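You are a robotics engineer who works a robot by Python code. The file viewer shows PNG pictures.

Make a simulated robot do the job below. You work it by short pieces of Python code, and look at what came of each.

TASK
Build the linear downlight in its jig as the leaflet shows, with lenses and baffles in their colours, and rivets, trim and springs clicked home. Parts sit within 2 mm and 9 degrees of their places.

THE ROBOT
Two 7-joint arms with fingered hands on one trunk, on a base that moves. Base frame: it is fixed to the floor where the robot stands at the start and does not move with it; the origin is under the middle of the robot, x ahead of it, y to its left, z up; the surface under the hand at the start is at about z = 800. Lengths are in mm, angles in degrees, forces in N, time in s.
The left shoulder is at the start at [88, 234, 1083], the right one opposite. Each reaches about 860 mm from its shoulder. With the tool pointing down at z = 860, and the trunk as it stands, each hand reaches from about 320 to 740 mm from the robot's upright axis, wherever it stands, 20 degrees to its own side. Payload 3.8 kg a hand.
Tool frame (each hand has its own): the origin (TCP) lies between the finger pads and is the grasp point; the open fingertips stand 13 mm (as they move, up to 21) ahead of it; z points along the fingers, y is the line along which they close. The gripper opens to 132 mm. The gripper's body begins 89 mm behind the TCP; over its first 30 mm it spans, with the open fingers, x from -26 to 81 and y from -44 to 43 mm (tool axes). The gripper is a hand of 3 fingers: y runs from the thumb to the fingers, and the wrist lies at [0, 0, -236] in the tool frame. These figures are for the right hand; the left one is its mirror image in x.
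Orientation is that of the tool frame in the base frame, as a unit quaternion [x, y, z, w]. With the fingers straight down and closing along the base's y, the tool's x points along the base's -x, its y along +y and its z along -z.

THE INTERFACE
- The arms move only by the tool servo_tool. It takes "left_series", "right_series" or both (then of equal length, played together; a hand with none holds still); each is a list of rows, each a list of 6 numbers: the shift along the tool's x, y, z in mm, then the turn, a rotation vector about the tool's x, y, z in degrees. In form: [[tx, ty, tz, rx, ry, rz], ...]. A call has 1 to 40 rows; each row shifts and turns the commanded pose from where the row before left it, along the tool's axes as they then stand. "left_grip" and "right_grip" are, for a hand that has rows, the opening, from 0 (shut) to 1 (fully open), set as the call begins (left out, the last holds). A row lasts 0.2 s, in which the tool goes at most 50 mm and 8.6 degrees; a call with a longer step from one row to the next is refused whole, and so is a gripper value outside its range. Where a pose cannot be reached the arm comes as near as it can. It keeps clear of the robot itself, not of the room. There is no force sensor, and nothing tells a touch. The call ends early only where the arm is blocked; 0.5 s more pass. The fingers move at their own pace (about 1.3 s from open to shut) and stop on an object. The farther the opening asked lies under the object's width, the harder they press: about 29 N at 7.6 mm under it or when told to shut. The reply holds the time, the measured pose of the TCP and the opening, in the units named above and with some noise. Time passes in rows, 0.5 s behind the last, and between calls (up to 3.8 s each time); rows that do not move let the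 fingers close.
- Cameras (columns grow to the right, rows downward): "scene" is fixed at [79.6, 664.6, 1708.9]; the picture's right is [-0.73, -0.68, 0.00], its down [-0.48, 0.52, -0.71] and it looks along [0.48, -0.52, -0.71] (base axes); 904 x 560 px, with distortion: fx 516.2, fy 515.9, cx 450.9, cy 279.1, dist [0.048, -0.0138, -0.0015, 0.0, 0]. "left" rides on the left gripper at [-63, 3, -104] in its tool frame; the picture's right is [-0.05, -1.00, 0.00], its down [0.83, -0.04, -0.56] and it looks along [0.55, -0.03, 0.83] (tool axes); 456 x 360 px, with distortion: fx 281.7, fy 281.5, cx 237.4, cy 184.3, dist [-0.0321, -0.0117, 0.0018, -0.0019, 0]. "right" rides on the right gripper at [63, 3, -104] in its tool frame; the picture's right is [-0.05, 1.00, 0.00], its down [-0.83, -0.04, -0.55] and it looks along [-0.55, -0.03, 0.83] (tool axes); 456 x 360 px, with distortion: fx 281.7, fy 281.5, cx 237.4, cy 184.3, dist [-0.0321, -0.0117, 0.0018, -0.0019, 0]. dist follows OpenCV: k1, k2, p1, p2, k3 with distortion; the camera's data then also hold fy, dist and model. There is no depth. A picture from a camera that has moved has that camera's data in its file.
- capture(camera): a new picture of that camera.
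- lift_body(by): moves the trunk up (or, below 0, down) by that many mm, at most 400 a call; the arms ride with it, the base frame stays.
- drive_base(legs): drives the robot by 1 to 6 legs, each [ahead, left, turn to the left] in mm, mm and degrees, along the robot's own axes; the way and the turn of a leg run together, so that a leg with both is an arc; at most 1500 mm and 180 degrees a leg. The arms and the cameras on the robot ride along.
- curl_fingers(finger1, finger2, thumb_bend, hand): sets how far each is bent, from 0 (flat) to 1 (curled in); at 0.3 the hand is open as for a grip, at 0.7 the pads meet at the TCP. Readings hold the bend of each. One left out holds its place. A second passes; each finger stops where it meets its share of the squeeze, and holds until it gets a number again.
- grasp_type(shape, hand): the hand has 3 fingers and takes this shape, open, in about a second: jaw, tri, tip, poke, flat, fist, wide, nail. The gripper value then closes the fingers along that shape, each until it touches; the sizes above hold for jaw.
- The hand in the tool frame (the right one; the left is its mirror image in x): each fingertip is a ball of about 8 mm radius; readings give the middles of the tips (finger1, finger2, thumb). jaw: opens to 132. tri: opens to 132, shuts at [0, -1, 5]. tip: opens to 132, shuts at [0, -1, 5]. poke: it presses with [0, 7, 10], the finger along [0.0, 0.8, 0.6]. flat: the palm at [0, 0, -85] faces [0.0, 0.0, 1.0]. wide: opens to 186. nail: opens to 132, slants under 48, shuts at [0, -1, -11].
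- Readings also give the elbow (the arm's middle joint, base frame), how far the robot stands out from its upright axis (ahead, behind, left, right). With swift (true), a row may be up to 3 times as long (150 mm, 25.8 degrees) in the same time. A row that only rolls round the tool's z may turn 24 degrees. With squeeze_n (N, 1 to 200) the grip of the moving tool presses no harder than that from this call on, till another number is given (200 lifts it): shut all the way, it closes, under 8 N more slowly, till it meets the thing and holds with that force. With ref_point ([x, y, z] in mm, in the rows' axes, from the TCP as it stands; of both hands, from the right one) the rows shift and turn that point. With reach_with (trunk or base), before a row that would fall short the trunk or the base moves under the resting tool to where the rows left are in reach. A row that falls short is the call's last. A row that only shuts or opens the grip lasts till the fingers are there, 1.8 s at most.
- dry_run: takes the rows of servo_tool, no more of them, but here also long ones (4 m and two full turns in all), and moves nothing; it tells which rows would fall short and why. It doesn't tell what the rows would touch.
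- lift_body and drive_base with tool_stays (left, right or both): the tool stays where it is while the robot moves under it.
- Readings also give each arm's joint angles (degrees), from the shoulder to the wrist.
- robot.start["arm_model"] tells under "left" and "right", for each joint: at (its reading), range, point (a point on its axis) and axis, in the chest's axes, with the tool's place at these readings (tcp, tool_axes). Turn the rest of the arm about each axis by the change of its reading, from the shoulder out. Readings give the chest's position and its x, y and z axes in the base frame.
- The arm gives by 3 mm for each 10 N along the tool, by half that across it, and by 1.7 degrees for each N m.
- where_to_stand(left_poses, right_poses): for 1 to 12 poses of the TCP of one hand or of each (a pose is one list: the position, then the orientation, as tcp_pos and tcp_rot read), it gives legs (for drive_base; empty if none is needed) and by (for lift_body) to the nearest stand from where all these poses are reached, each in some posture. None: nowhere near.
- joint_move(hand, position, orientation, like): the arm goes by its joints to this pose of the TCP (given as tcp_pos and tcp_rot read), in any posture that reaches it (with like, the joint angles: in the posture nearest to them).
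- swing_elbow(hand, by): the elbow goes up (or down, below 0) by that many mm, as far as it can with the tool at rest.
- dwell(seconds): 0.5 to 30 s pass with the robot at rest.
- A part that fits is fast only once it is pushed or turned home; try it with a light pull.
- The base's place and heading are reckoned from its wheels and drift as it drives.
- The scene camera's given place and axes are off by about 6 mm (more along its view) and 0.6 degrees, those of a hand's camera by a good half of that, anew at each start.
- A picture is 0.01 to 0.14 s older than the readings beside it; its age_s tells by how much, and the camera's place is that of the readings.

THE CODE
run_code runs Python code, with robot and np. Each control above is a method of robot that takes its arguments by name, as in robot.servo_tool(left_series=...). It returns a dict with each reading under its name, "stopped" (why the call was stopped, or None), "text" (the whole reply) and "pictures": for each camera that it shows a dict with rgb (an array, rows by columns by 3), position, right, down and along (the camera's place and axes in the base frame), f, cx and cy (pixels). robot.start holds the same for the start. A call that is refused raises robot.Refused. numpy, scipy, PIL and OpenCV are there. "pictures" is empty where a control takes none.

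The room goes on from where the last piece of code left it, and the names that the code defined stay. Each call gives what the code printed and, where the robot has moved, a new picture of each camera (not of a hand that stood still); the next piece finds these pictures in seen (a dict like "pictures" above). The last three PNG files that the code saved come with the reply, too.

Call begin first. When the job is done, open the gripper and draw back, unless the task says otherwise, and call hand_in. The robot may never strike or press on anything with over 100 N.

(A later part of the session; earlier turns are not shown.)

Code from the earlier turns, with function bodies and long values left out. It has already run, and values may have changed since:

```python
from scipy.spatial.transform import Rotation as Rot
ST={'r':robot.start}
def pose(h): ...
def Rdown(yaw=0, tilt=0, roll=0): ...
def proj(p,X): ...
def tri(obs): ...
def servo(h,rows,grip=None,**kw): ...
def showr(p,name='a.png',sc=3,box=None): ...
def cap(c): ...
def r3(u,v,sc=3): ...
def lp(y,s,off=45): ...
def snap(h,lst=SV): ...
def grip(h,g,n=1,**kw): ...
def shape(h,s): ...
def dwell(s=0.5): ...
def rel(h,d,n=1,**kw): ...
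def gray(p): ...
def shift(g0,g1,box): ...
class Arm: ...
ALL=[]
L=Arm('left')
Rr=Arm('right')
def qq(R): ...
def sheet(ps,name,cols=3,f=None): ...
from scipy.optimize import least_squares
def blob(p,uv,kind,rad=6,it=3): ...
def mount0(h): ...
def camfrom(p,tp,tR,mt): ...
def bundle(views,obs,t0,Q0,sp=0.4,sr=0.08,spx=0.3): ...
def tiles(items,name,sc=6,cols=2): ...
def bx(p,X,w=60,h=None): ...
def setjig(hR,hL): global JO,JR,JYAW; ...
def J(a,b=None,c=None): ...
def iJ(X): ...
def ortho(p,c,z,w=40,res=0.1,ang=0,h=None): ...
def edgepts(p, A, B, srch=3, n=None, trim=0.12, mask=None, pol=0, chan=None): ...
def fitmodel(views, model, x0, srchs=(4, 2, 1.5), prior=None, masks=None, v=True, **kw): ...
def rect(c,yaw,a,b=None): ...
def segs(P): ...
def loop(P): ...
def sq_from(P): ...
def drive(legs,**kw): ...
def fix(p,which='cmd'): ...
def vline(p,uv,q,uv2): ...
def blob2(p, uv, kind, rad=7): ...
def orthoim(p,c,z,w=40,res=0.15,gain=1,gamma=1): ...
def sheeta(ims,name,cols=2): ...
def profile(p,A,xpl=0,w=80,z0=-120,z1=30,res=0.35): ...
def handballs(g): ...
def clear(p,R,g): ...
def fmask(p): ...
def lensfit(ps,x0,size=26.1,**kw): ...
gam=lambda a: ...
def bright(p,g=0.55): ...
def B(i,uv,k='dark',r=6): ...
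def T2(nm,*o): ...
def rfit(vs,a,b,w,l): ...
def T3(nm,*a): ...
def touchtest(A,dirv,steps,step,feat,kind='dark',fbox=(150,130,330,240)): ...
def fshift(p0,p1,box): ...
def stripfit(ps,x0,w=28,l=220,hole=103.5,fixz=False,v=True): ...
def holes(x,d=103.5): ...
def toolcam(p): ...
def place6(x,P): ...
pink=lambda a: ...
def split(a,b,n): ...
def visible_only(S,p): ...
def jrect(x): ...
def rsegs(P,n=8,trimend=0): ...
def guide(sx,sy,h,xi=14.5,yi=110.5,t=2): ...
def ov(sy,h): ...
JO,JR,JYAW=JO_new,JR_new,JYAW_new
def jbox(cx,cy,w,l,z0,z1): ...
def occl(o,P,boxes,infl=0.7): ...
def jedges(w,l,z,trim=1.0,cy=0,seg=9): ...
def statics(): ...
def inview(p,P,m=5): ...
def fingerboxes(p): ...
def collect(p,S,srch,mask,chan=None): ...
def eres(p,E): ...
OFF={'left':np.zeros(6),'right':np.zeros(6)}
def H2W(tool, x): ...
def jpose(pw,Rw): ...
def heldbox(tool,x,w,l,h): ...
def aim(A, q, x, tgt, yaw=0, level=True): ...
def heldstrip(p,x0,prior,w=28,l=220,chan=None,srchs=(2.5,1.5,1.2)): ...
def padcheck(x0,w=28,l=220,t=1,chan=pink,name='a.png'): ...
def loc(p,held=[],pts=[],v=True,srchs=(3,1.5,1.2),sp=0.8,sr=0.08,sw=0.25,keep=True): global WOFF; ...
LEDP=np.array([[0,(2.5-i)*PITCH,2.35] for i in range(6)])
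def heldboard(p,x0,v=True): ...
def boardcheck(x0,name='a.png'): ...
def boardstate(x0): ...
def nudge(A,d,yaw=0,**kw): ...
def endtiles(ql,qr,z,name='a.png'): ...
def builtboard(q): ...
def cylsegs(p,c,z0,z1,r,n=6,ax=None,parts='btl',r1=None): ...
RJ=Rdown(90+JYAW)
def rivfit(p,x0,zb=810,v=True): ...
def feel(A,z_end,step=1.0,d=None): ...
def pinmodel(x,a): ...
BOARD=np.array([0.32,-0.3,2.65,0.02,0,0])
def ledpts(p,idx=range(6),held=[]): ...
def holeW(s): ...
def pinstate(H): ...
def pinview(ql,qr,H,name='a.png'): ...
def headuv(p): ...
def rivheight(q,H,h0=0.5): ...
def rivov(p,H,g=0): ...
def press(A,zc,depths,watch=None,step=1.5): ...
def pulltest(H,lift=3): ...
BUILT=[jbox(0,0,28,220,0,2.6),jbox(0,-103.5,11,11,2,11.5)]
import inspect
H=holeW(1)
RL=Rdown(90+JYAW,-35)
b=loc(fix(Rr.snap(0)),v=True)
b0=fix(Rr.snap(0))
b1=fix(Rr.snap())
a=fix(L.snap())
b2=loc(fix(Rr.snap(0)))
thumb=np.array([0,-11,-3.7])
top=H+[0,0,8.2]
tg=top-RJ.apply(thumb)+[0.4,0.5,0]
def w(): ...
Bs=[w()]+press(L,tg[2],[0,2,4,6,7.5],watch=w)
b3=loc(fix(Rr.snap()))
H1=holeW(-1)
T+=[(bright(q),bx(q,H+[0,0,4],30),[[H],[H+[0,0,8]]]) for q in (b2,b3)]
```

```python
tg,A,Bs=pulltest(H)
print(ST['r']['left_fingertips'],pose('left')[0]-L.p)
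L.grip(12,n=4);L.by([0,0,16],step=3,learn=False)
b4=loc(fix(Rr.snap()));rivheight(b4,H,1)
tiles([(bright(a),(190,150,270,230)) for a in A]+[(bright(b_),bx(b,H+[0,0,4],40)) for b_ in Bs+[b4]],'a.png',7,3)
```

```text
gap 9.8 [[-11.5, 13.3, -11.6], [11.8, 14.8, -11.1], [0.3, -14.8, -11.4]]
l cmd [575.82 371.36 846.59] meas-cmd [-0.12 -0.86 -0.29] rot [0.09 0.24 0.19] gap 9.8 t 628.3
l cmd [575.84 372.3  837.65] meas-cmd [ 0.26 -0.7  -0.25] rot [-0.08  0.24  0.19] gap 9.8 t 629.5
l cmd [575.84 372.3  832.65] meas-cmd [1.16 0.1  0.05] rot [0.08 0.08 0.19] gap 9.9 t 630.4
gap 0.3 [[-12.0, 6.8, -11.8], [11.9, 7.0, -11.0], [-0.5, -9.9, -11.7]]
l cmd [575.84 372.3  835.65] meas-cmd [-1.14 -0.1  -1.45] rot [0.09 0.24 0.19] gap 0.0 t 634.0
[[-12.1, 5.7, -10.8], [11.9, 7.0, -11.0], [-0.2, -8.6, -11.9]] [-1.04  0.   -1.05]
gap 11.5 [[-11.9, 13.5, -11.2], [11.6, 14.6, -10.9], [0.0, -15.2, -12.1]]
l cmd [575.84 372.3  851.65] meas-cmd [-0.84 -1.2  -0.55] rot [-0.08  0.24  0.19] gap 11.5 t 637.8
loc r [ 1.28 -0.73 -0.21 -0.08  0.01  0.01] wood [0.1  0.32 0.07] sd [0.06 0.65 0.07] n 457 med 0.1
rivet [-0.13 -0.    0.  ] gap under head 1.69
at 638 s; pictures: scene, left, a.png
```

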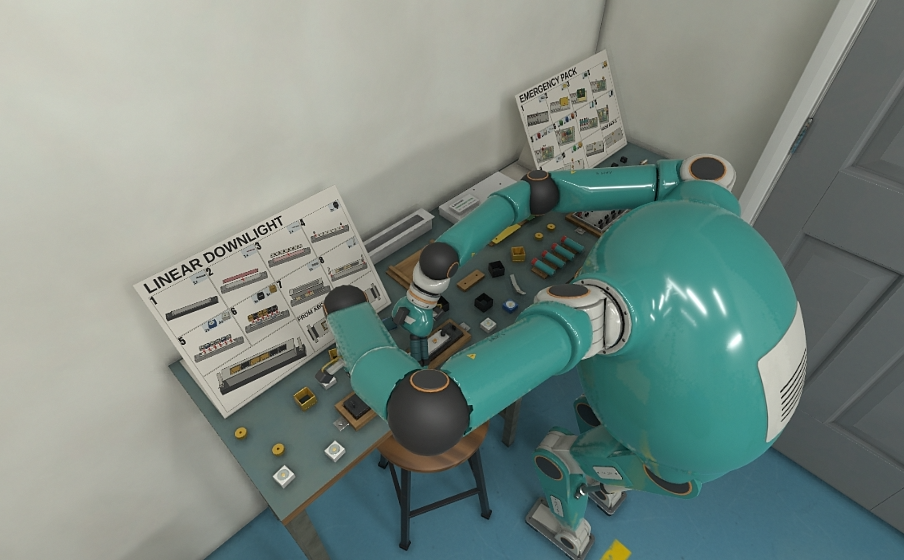

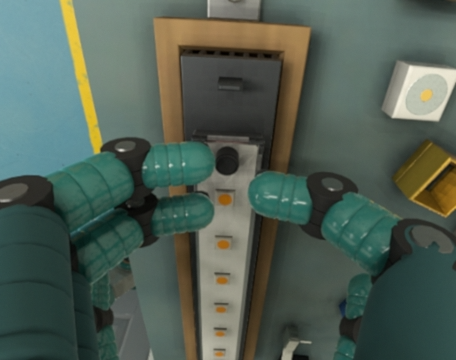

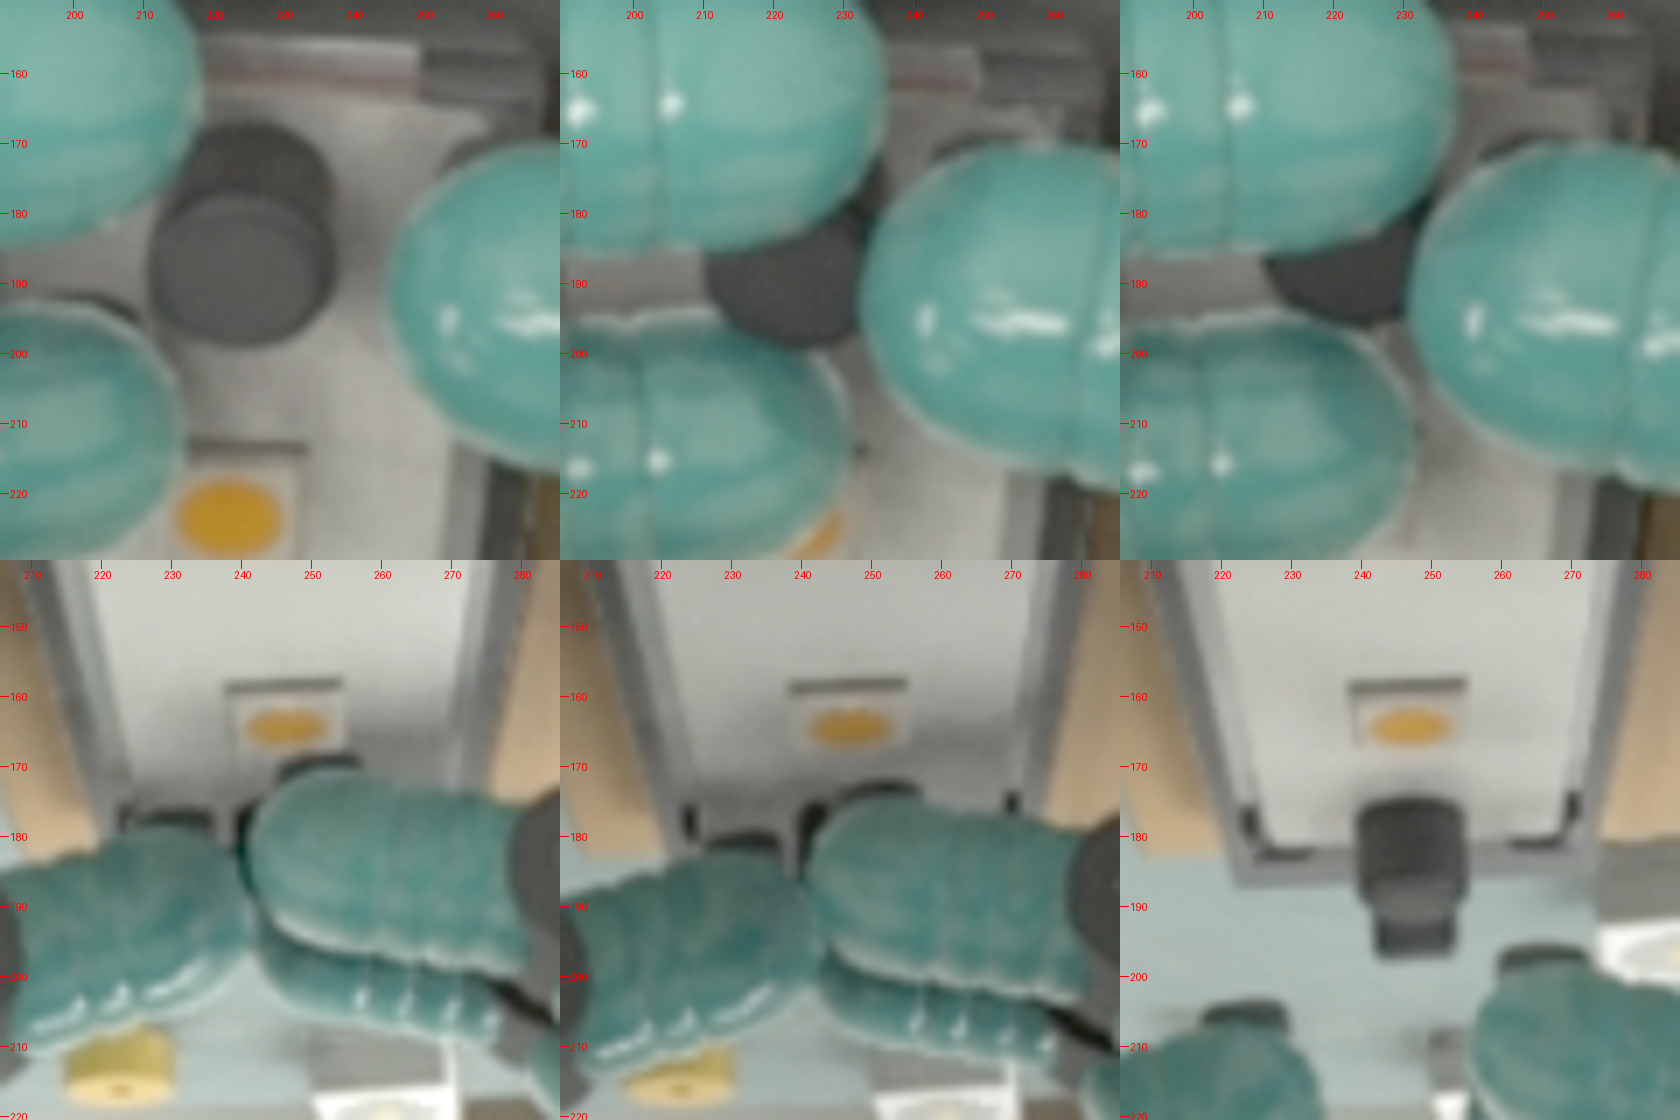

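```python
BUILT.append(jbox(0,103.5,11,11,2,11.5))
Rr.go([568,240,915],RL);Rr.go([575,0,935],RL);Rr.go([630,-220,940],RL)
L.go([L.p[0],L.p[1],900],RJ)
shape('left','jaw');L.grip(56,n=3)
def hfit(p,x0,size,v=True,srchs=(3,1.5,1.2),prior=(3,3,0.3,5,0.3,0.3),**kw):
    # held square part (top face) in the hand-fixed frame
    t=toolcam(p);h=size/2
    C=np.array([[-h,-h,0],[h,-h,0],[h,h,0],[-h,h,0]])
    return fitmodel([t],lambda x,_:segs(place6(x,C)),np.array(x0,float),srchs=srchs,prior=prior,masks=[fmask(p)],v=v,**kw)
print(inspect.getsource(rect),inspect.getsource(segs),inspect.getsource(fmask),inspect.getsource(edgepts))
L.go([530,100,900],RJ);L.go([521.9,60.7,845],RJ,step=20)
p=fix(L.snap())
x=lensfit([p],[521.9,60.7,813,-2.5],srchs=(5,3,1.5))
tiles([(bright(p),bx(p,x[:3],60),[loop(rect(x[:3],x[3],26.1))])],'a.png',6,1)
```

```text
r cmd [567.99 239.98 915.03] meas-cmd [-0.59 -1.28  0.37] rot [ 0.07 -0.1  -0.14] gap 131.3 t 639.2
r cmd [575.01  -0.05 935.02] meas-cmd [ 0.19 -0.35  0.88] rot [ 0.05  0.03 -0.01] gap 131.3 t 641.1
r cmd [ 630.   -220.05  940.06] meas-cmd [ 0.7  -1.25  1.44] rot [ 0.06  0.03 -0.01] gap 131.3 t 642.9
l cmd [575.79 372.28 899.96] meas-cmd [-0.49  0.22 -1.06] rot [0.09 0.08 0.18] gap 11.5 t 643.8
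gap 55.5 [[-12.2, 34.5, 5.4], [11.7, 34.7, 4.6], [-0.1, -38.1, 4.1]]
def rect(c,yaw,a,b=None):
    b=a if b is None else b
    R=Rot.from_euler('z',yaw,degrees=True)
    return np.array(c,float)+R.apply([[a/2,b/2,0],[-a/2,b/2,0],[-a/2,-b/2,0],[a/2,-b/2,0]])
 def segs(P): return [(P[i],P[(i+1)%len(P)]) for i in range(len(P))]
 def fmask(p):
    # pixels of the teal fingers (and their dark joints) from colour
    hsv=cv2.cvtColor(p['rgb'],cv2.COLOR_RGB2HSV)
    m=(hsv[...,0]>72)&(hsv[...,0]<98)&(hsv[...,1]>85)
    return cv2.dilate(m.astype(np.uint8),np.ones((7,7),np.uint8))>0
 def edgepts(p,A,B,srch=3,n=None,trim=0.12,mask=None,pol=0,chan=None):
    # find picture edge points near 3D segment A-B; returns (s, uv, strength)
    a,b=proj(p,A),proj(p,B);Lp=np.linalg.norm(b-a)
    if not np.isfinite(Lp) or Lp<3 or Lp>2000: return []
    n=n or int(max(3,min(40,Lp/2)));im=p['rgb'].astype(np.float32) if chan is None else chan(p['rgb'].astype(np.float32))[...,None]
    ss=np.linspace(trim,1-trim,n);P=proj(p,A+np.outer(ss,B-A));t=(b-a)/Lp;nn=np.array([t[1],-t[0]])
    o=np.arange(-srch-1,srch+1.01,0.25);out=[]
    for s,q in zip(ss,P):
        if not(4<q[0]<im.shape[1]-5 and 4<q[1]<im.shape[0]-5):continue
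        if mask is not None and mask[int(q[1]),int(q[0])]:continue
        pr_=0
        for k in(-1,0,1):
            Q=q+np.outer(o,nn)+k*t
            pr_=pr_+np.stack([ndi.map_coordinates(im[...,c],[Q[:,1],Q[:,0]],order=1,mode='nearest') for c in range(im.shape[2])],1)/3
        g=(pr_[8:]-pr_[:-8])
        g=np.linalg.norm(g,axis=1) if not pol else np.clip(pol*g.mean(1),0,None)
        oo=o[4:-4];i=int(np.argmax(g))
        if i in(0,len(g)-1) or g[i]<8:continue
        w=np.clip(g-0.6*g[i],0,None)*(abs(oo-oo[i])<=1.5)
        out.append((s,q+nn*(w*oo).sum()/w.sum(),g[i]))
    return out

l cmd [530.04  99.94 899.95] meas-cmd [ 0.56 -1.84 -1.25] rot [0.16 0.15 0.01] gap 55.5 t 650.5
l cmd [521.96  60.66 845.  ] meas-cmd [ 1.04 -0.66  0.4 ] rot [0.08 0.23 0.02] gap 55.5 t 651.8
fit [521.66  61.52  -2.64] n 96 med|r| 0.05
at 652 s; pictures: scene, right, left, a.png
```

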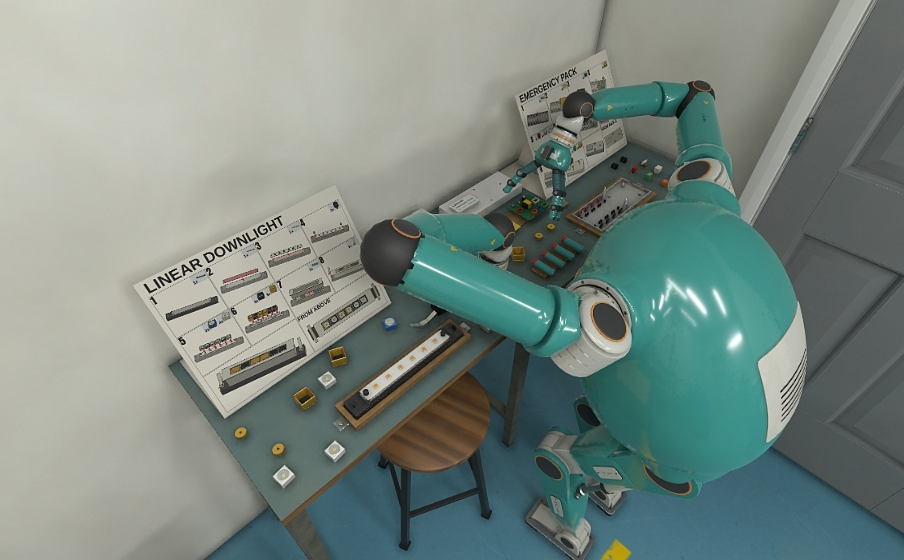

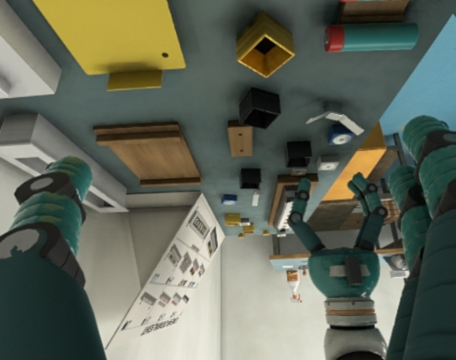

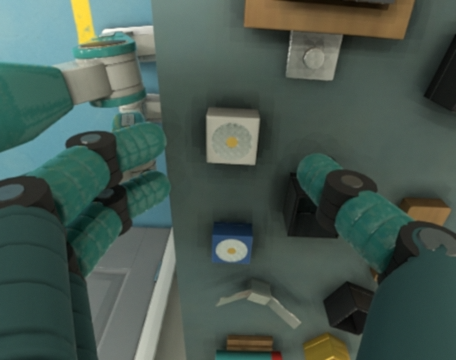

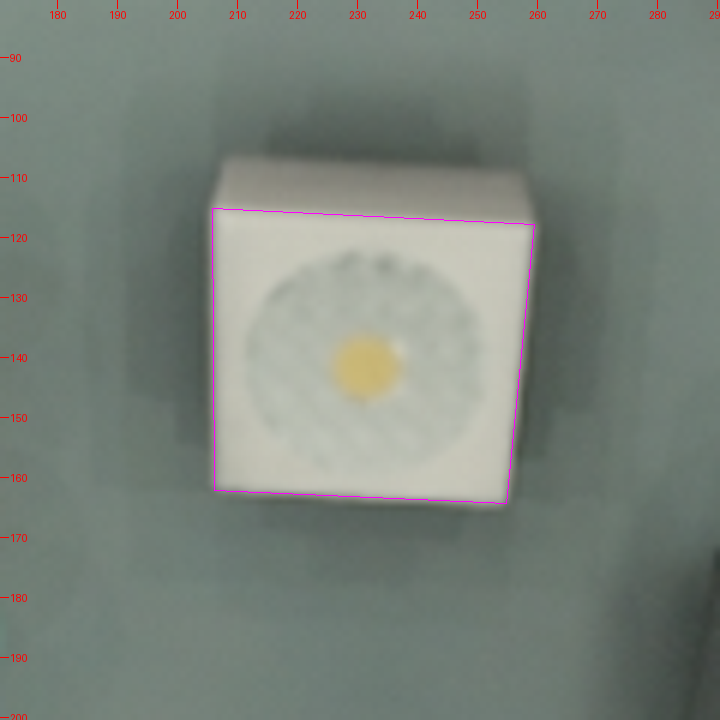

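```python
def pick(x,size,dz,gap,yawoff=90,sq=7,chan=None,lift=True,pre=14):
    # x: [x,y,ztop,yaw]; TCP ends dz above the top
    kw={} if chan is None else dict(chan=chan)
    R=Rdown(x[3]+yawoff);L.grip(gap,n=3)
    tg=np.array([x[0],x[1],x[2]+dz])+R.apply([0,1.0,0])
    L.go([tg[0],tg[1],x[2]+13.3+4],R,step=10,q=True)
    p=fix(L.snap());x=lensfit([p],x,size=size,srchs=(3,1.5),**kw)
    R=Rdown(x[3]+yawoff);tg=np.array([x[0],x[1],x[2]+dz])+R.apply([0,1.0,0])
    L.go([tg[0],tg[1],L.p[2]],R,learn=False,q=True)
    L.go(tg,R,step=5,learn=False,q=True)
    p1=fix(L.snap());x1=lensfit([p1],x,size=size,srchs=(3,1.5),**kw)
    e=R.inv().apply(x1[:3]-L.p);print('part in tool',e,'yaw',x1[3]-x[3])
    if abs(e[0])>0.35:
        L.go(L.p+R.apply([e[0],0,0]),R,learn=False,q=True);p1=fix(L.snap());x1=lensfit([p1],x1,size=size,srchs=(3,1.5),**kw);print('part in tool',R.inv().apply(x1[:3]-L.p))
    L.grip(0,n=4,squeeze_n=sq)
    p2=fix(L.snap());h2=hfit(p2,[0.8,0,-dz,0,0,0],size,**kw)
    L.by([0,0,12],step=4,learn=False,q=True)
    p3=fix(L.snap());h3=hfit(p3,h2,size,**kw)
    print('gap',ST['r']['left_finger_gap'])
    return h3,[p,p1,p2,p3]
def hpoly(p,h,size):
    s=size/2;C=np.array([[-s,-s,0],[s,-s,0],[s,s,0],[-s,s,0]]);return loop(place6(h,C))
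HP,ps=pick(x,26.1,1.8,34)
tiles([(bright(p),(160,110,310,260)) for p in ps[:3]]+[(bright(toolcam(ps[3])),(160,110,310,260),[hpoly(0,HP,26.1)])],'a.png',5,2)
```

```text
gap 34.5 [[-12.1, 24.5, 5.0], [12.0, 24.5, 5.4], [-0.3, -25.8, 4.3]]
fit [521.76  61.34  -2.52] n 103 med|r| 0.08
fit [521.61  61.41  -3.03] n 94 med|r| 0.07
part in tool [-0.07 -0.85  1.8 ] yaw -0.505664990661522
gap 24.4 [[-12.0, 18.9, 4.4], [12.0, 18.8, 4.9], [-0.3, -20.4, 2.9]]
fit [ 0.61 -0.23 -1.65 -0.6  -0.17 -0.03] n 73 med|r| 0.08
fit [ 0.46 -0.35 -1.66 -0.01  0.35 -0.27] n 76 med|r| 0.14
gap 24.4
at 660 s; pictures: scene, left, a.png
```

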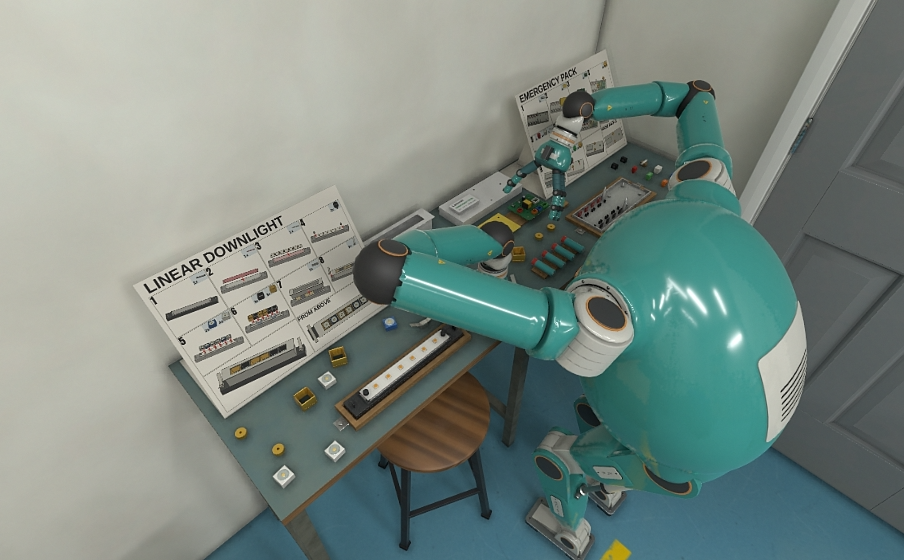

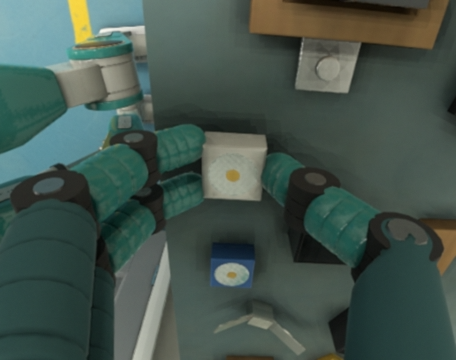

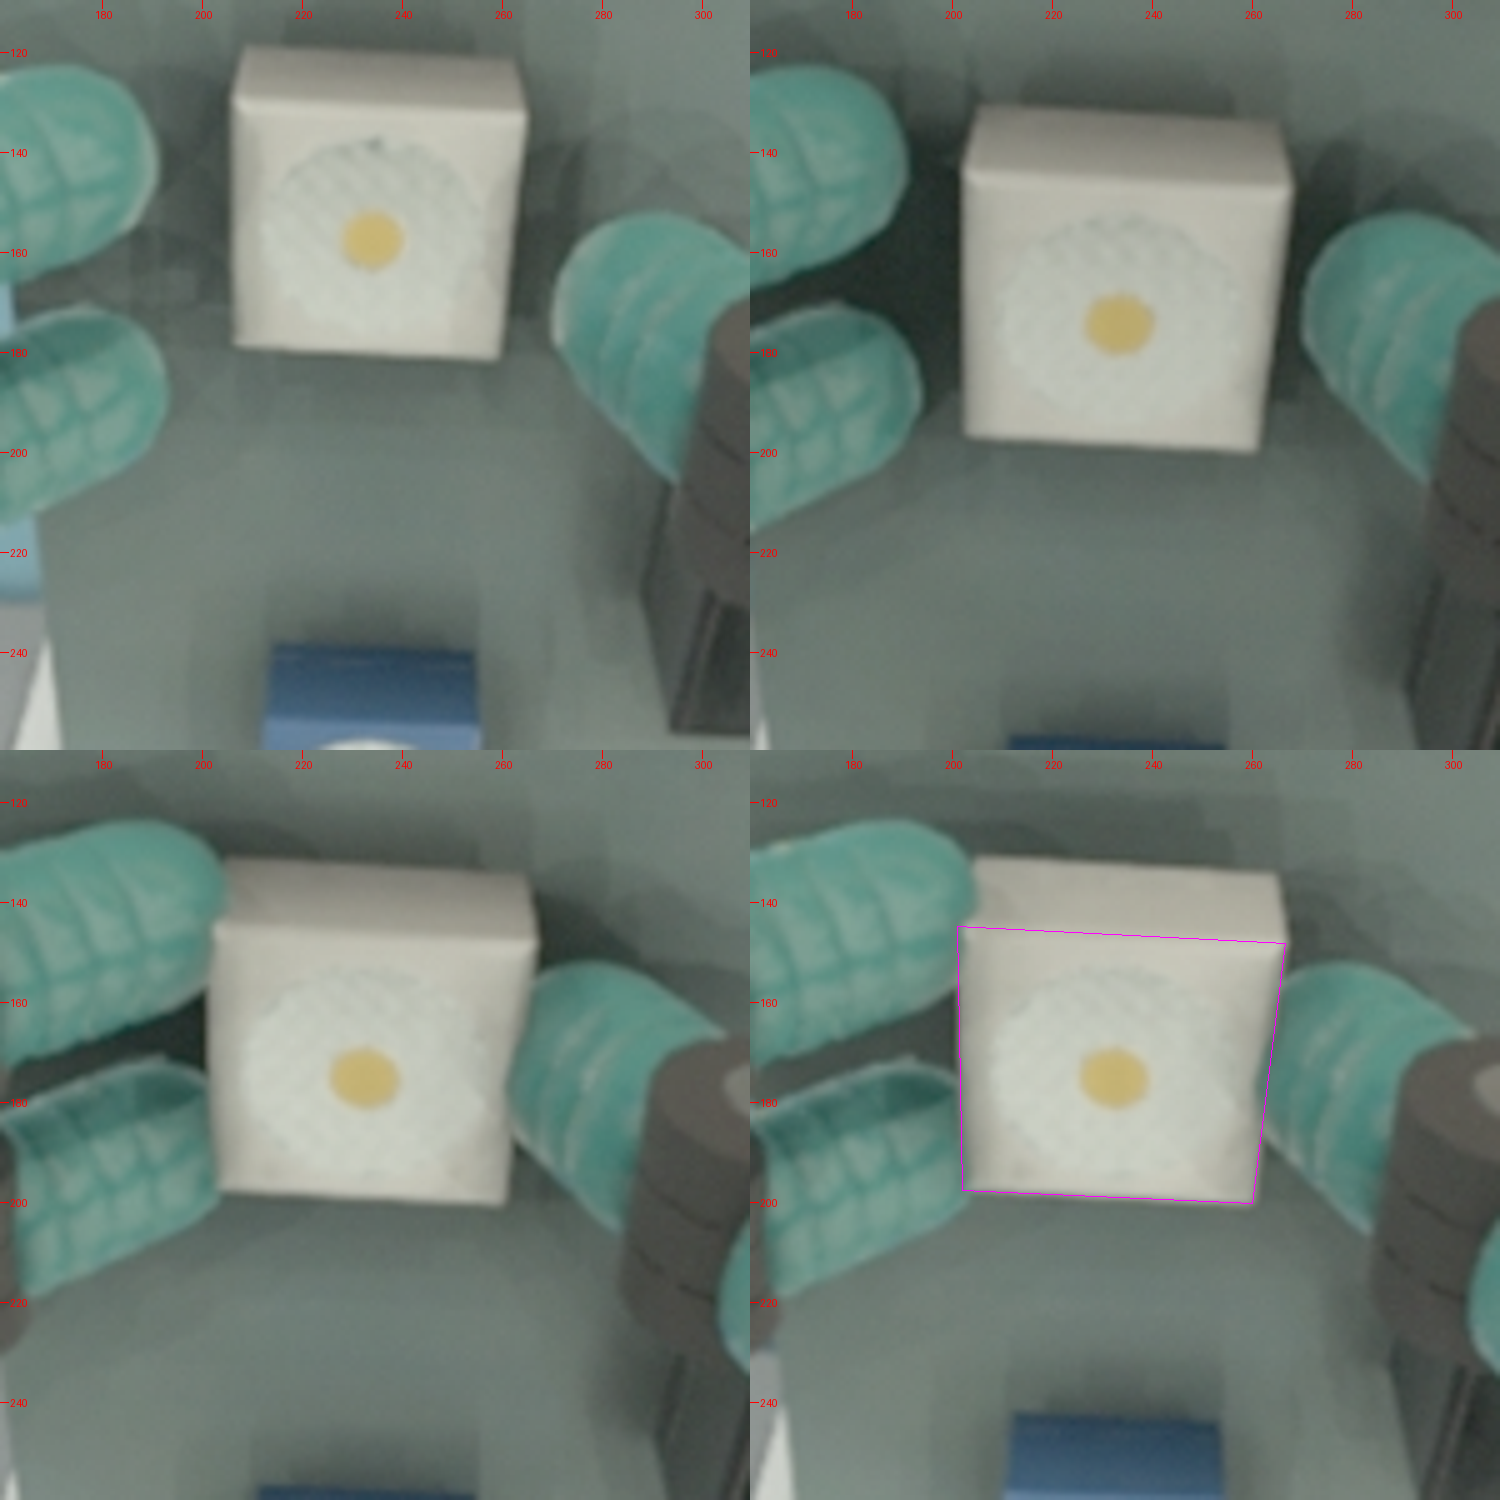

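```python
def hfit(p,x0,size,v=True,srchs=(3,1.5,1.2),prior=(3,3,0.3,5,1,0.5),hgt=None,**kw):
    t=toolcam(p);h=size/2;hgt=hgt or (13 if size<28 else 24)
    C=np.array([[-h,-h,0],[h,-h,0],[h,h,0],[-h,h,0]]);Bo=np.array([[-h,h,-hgt],[h,h,-hgt]])
    def mod(x,_):
        P=place6(x,C);Q=place6(x,Bo);return segs(P)+[(Q[0],Q[1]),(Q[1],P[2])]
    return fitmodel([t],mod,np.array(x0,float),srchs=srchs,prior=prior,masks=[fmask(p)],v=v,**kw)
def slot(i,z): 
    s=place6(BOARD,LEDP[i]);return np.array([s[0],s[1],z])
LEDOK=list(range(6))
def state(size,tgt,chan=None,v=True):
    global HP
    kw={} if chan is None else dict(chan=chan);hg=13 if size<28 else 24
    p=fix(L.snap());HP=hfit(p,HP,size,v=False,**kw)
    hb=heldbox((p['cmd'][0]+OFF['left'][:3],p['cmd'][1]),HP,size+2,size+2,hg+1)
    q=loc(p,held=[hb],pts=ledpts(p,LEDOK,[hb]),v=False);OFF['left']=q['off']*[1,1,0.5,0,0,1]
    pw,Rw=H2W(q['tool'],HP);j=jpose(pw,Rw);bot=iJ(pw+Rw.apply([0,0,-hg]))
    d=np.r_[bot[:2]-tgt[:2],j[2]-tgt[2],j[3:]]
    if v:print('err(bottom xy, z, yaw,tilts)',d,'| HP',HP,'| off',q['off'][:3])
    return q,d
def carry(tgt,clear):
    # bring held part over tgt (jig coordinates of its top centre)
    G=Rot.from_euler('z',JYAW-HP[3],degrees=True);R=G*Rdown(90)
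    tp=J(tgt)-G.apply(HP[:3])
    L.go([L.p[0],L.p[1],max(L.p[2],tp[2]+clear+15)],None,step=20,q=True)
    L.go([tp[0],tp[1],L.p[2]],R,step=30,astep=6,q=True)
    L.go(tp+[0,0,clear],R,step=8,q=True)
HP=hfit(ps[3],HP,26.1)
T=slot(5,15.65)
carry(T,16)
q,d=state(26.1,T)
nudge(L,[-d[0],-d[1],4.5-d[2]],yaw=-d[3],step=4)
Rr.go([575,0,935],RL);Rr.go(J(0,T[1]-62,30),RL,step=25)
q,d=state(26.1,T)
b=loc(fix(Rr.snap(0)),held=[heldbox(q['tool'],HP,28,28,14)])
pw,Rw=H2W(q['tool'],HP)
def wbox(pw,Rw,size,hg):
    s=size/2;C=np.array([[-s,-s,0],[s,-s,0],[s,s,0],[-s,s,0]]);return [loop(pw+Rw.apply(C)),loop(pw+Rw.apply(C-[0,0,hg]))]
tiles([(bright(q),(140,90,330,280)),(bright(b),bx(b,pw,95),wbox(pw,Rw,26.1,13))],'a.png',5,2)
```

```text
fit [ 0.49  0.19 -0.8  -0.46  1.09 -0.2 ] n 113 med|r| 0.07
err(bottom xy, z, yaw,tilts) [ 0.31 -1.3  15.19  0.23  0.27 -0.65] | HP [ 0.41  0.15 -1.01 -0.31  0.24 -0.75] | off [ 0.22 -1.28 -0.58]
r cmd [575.03   0.02 934.99] meas-cmd [ 1.17  0.58 -0.29] rot [-0.15 -0.02 -0.1 ] gap 131.3 t 666.7
r cmd [561.49 126.35 861.69] meas-cmd [ 0.61 -0.55  1.51] rot [-0.1   0.03 -0.01] gap 131.3 t 668.3
err(bottom xy, z, yaw,tilts) [ 0.72 -0.24  3.97  0.08  2.33  1.74] | HP [ 1.08 -0.31 -1.49 -0.41  2.3   1.61] | off [ 0.8  -1.56 -0.62]
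loc r [ 0.85 -0.11  0.45  0.01  0.02  0.04] wood [ 0.19 -0.05  0.05] sd [0.1  0.17 0.12] n 300 med 0.1
at 669 s; pictures: scene, right, left, a.png
```

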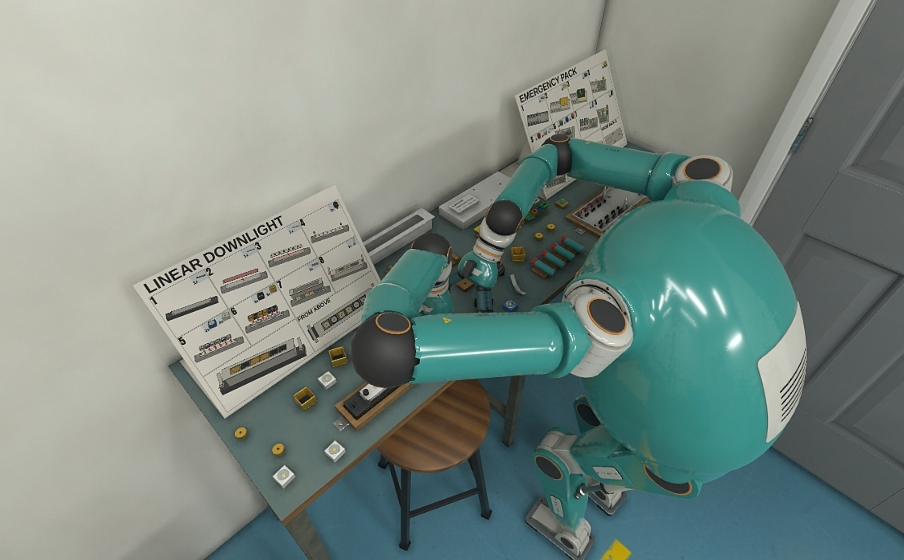

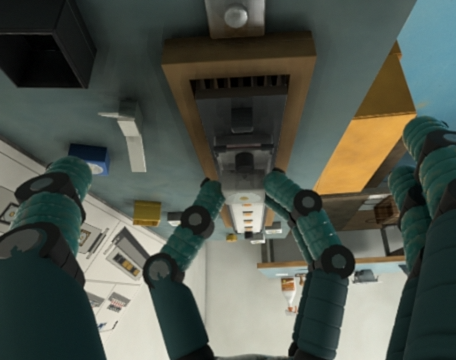

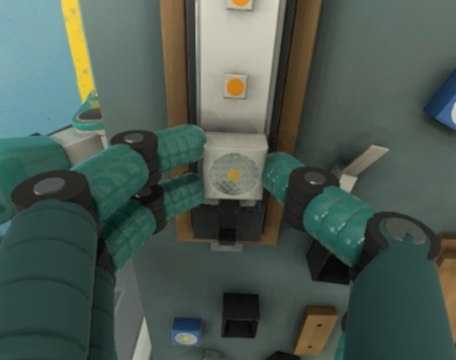

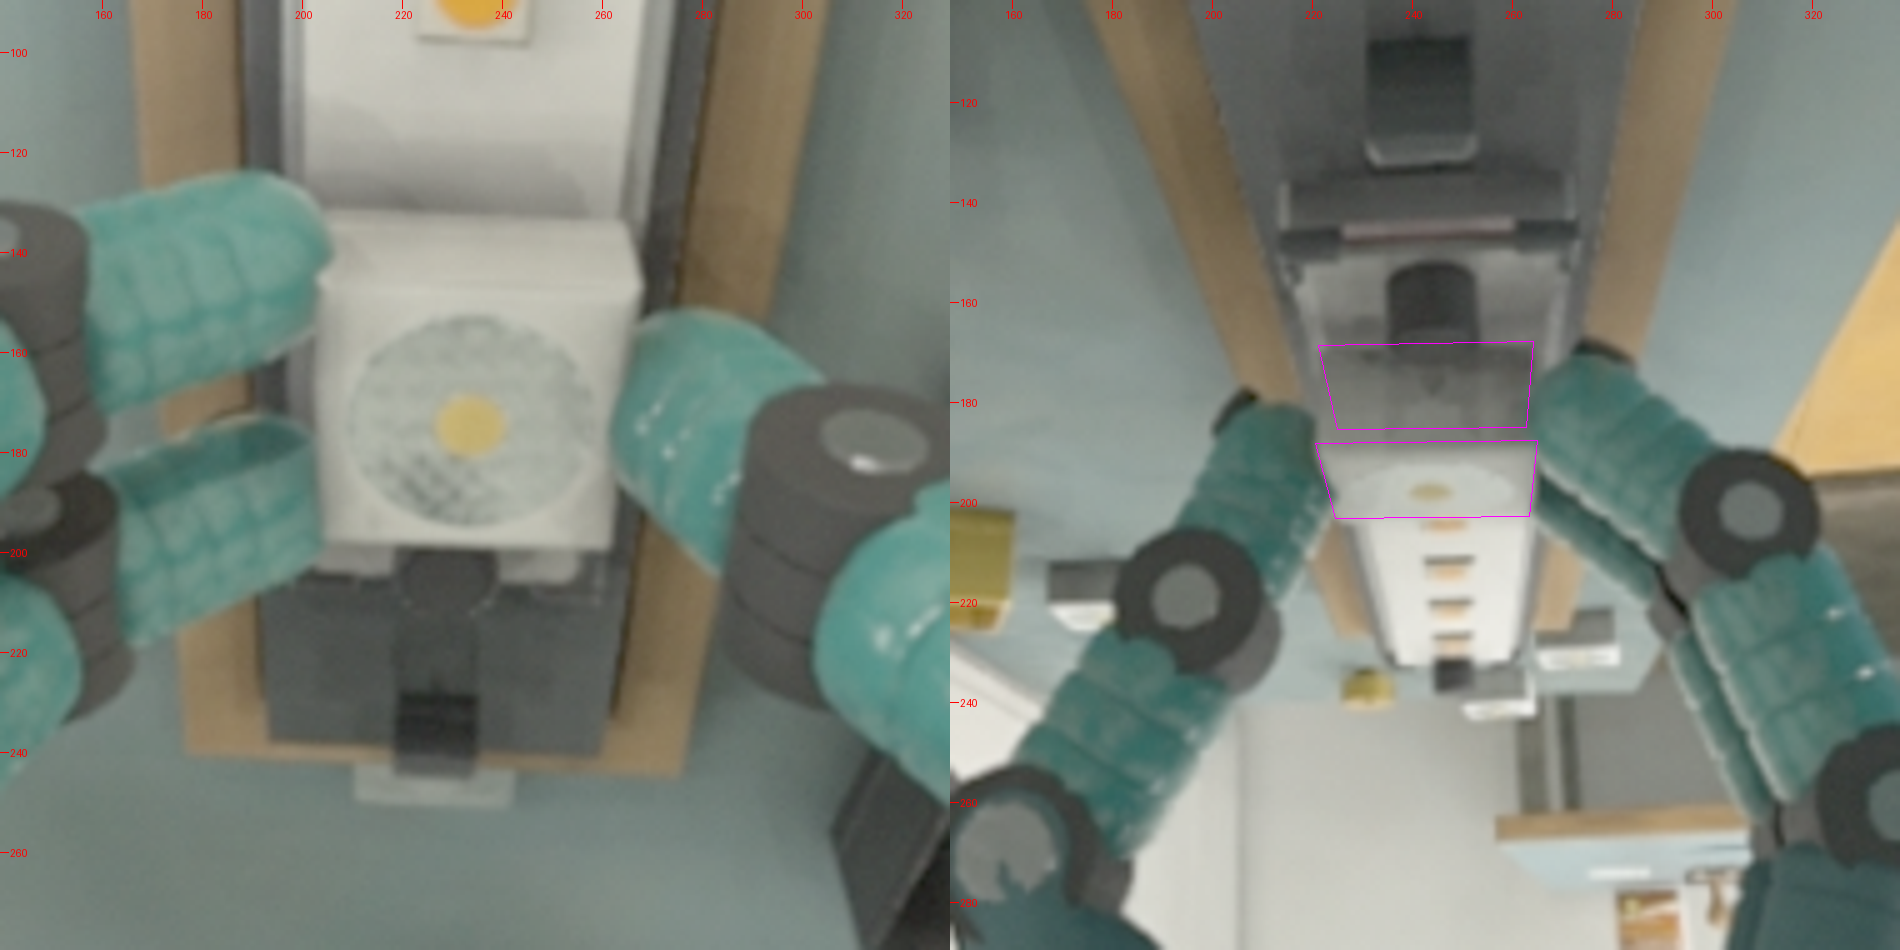

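```python
def dotuv(p,h): return blob2(p,proj(toolcam(p),place6(h,[0,0,1.0])),'yellow',11)
HP=np.array([0.48,-0.15,-1.3,-0.2,0.4,-0.2]);DOT=dotuv(ps[3],HP);print(DOT,proj(toolcam(ps[3]),place6(HP,[0,0,1.0])))
def state(size,tgt,chan=None,v=True):
    global HP
    hg=13 if size<28 else 24
    p=fix(L.snap())
    if size>28: HP=hfit(p,HP,size,v=False,**({} if chan is None else dict(chan=chan)));sl=0
    else: sl=dotuv(p,HP)-DOT
    hb=heldbox((p['cmd'][0]+OFF['left'][:3],p['cmd'][1]),HP,size+2,size+2,hg+1)
    q=loc(p,held=[hb],pts=ledpts(p,LEDOK,[hb]),v=False);OFF['left']=q['off']*[1,1,0.5,0,0,1]
    pw,Rw=H2W(q['tool'],HP);j=jpose(pw,Rw);bot=iJ(pw+Rw.apply([0,0,-hg]))
    d=np.r_[bot[:2]-tgt[:2],j[2]-tgt[2],j[3:]]
    if v:print('err',d,'| slip px' if size<28 else '| HP',sl if size<28 else HP,'| off',q['off'][:3])
    return q,d
def align(size,T,tol=0.25,n=4,**kw):
    for k in range(n):
        q,d=state(size,T,**kw)
        if np.hypot(d[0],d[1])<tol and abs(d[3])<0.5:break
        if k<n-1:nudge(L,[-d[0],-d[1],0],yaw=-d[3] if abs(d[3])>0.3 else 0)
    return q,d
q,d=align(26.1,T)
Bs=[fix(Rr.snap(0))];A=[q]
for dz in (-1.5,-1.5,-1.2):
    nudge(L,[0,0,dz],step=1);q,d=state(26.1,T);A.append(q);Bs.append(fix(Rr.snap(0)))
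tiles([(bright(a),(185,115,285,215)) for a in A]+[(bright(b_),bx(b,J(T),50)) for b_ in Bs],'a.png',5,4)
```

```text
[232.37 175.18] [232.46 175.59]
err [ 0.53 -0.47  4.18  0.3   0.42 -0.08] | slip px [ 0.5  -0.69] | off [ 0.8  -1.51 -0.61]
err [-0.18  0.24  4.19  0.34  0.44 -0.08] | slip px [ 0.44 -0.75] | off [ 0.64 -1.27 -0.59]
err [-0.16  0.24  4.16 -0.14  0.43 -0.09] | slip px [ 0.42 -0.75] | off [ 0.49 -1.02 -0.63]
err [-0.16  0.23  4.16 -0.14  0.44 -0.09] | slip px [ 0.44 -0.73] | off [ 0.35 -0.78 -0.63]
err [-0.2   0.23  3.08 -0.15  0.44 -0.08] | slip px [ 0.44 -0.74] | off [ 0.31 -0.77 -0.2 ]
err [-0.16  0.24  1.59 -0.16  0.44 -0.08] | slip px [ 0.44 -0.76] | off [ 0.35 -0.77 -0.2 ]
err [-0.18  0.17  0.53 -0.16  0.44 -0.09] | slip px [ 0.39 -0.72] | off [ 0.33 -0.84 -0.06]
at 675 s; pictures: scene, left, a.png
```

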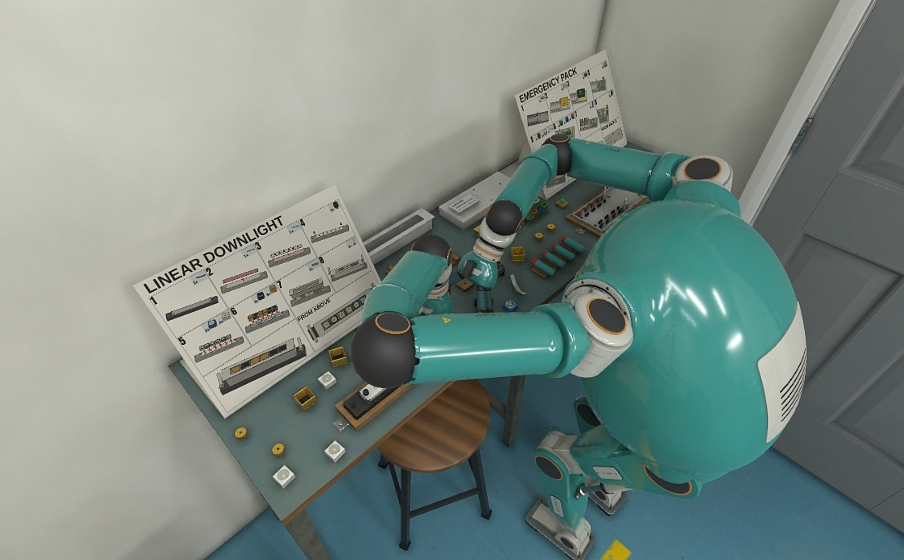

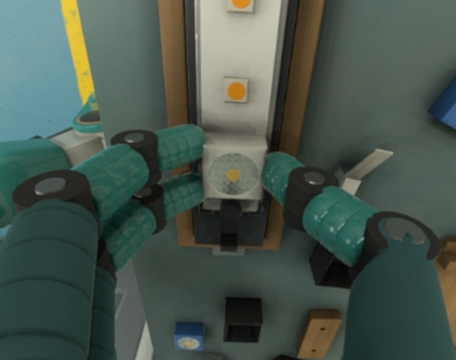

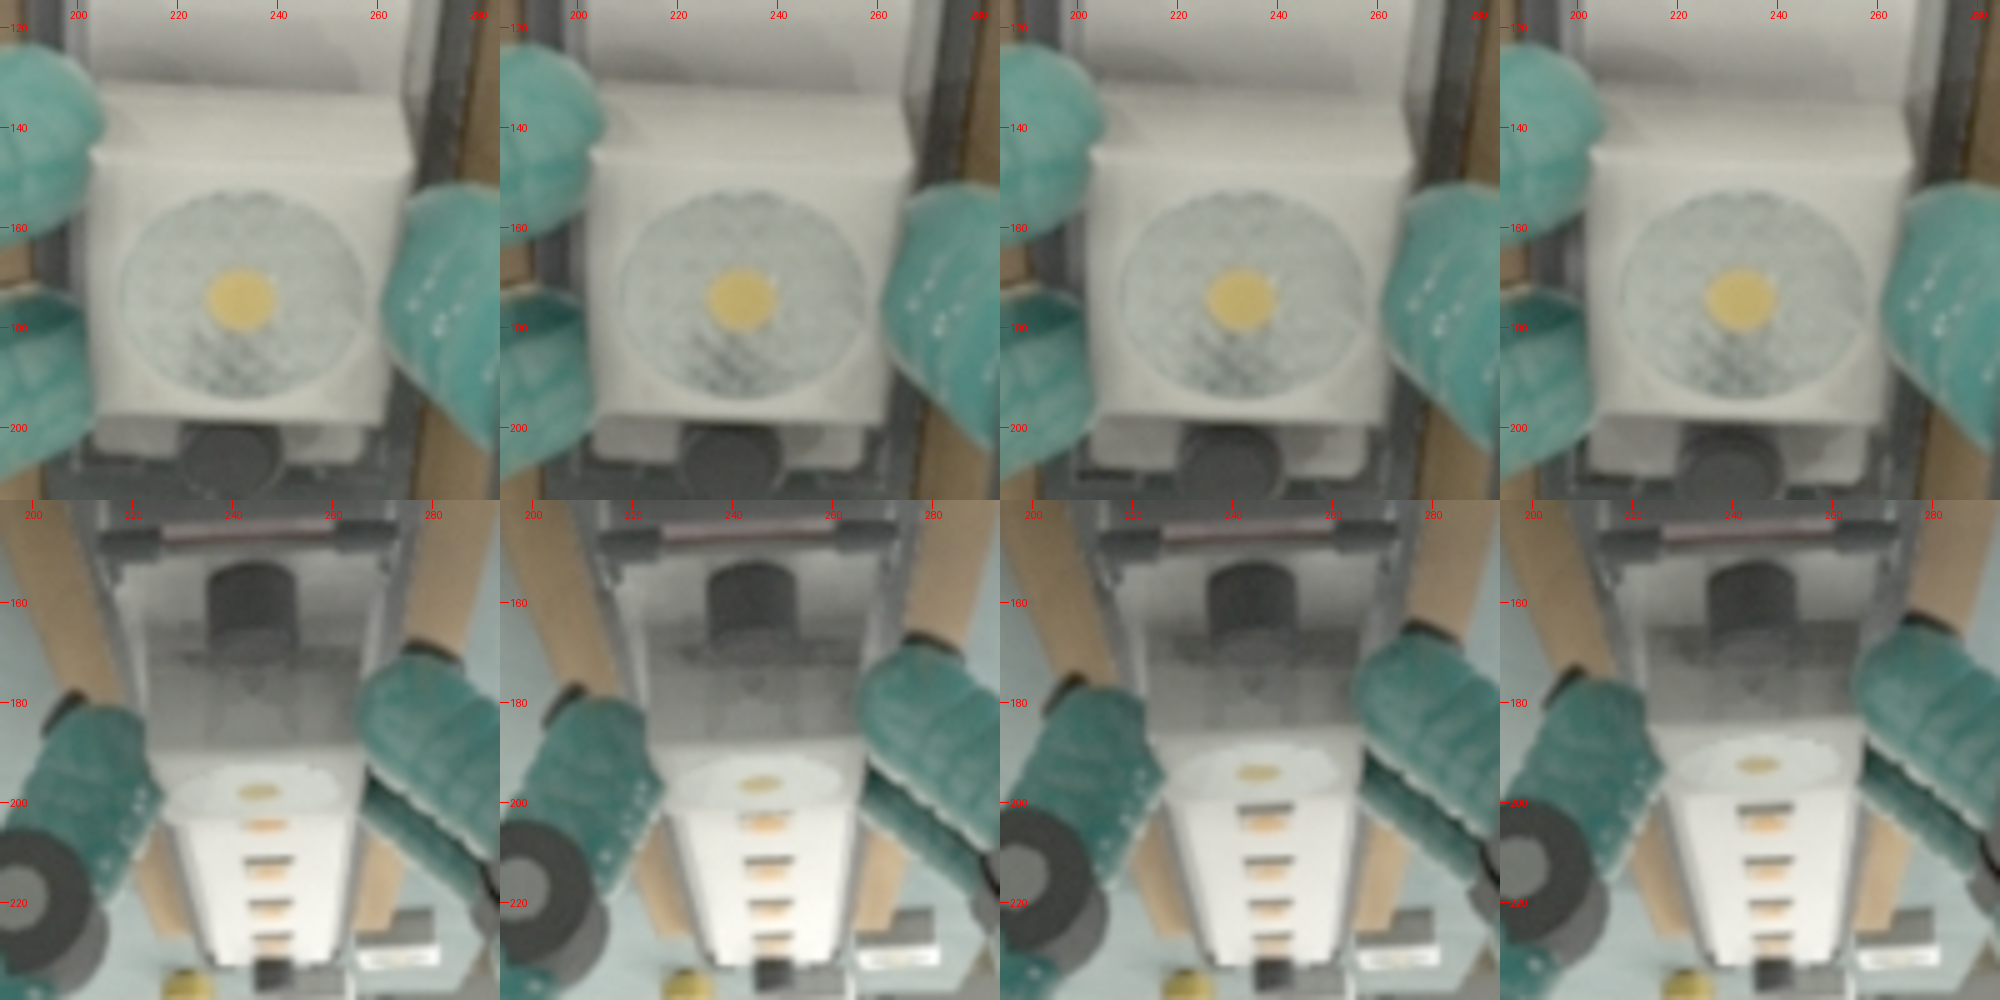

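```python
for dz in (-0.8,-0.7):
    nudge(L,[0,0,dz],step=1);q,d=state(26.1,T)
b0=fix(Rr.snap(0))
L.grip(34,n=4);a1=fix(L.snap());b1=fix(Rr.snap(0))
L.by([0,0,22],step=4,learn=False,q=True)
BUILT.append(jbox(T[0],T[1],26.5,26.5,2.6,16));LEDOK.remove(5)
p=fix(L.snap());a2=loc(p,pts=ledpts(p,LEDOK));b2=loc(fix(Rr.snap(0)))
def dottri(views,T):
    X=J(T+[0,0,1]);uv=[blob2(v_,proj(v_,X),'yellow',max(7,1400/np.linalg.norm(X-v_['position']))) for v_ in views]
    s=least_squares(lambda Y:np.concatenate([proj(v_,Y)-u for v_,u in zip(views,uv)]),X);print('dot - target',iJ(s.x)-T,'res',s.fun.round(2));return iJ(s.x)
dottri([a2,b2],T)
tiles([(bright(a1),(185,115,285,215)),(bright(a2),bx(a2,J(T),50),[loop(rect(J(T),JYAW,26.1))])]+[(bright(b_),bx(b,J(T),50)) for b_ in (b0,b2)],'a.png',5,4)
```

```text
err [-0.16  0.11  0.13 -0.16  0.44 -0.09] | slip px [ 0.4  -0.39] | off [ 0.34 -0.9   0.35]
err [-0.14  0.1   0.03 -0.16  0.44 -0.09] | slip px [ 0.39 -0.3 ] | off [ 0.36 -0.91  0.94]
gap 33.7 [[-11.7, 24.6, 5.0], [11.8, 24.7, 4.6], [-0.5, -26.4, 3.4]]
loc l [ 0.7  -0.35  0.   -0.01  0.08  0.1 ] wood [0.13 0.13 0.13] sd [0.07 0.1  0.12] n 482 med 0.11
loc r [ 0.84 -0.13  0.38 -0.02  0.02  0.02] wood [ 0.21 -0.1   0.04] sd [0.1  0.16 0.12] n 392 med 0.09
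dot - target [-0.2   0.39  1.16] res [-0.08 -0.   -0.1   0.01]
at 681 s; pictures: scene, left, a.png
```

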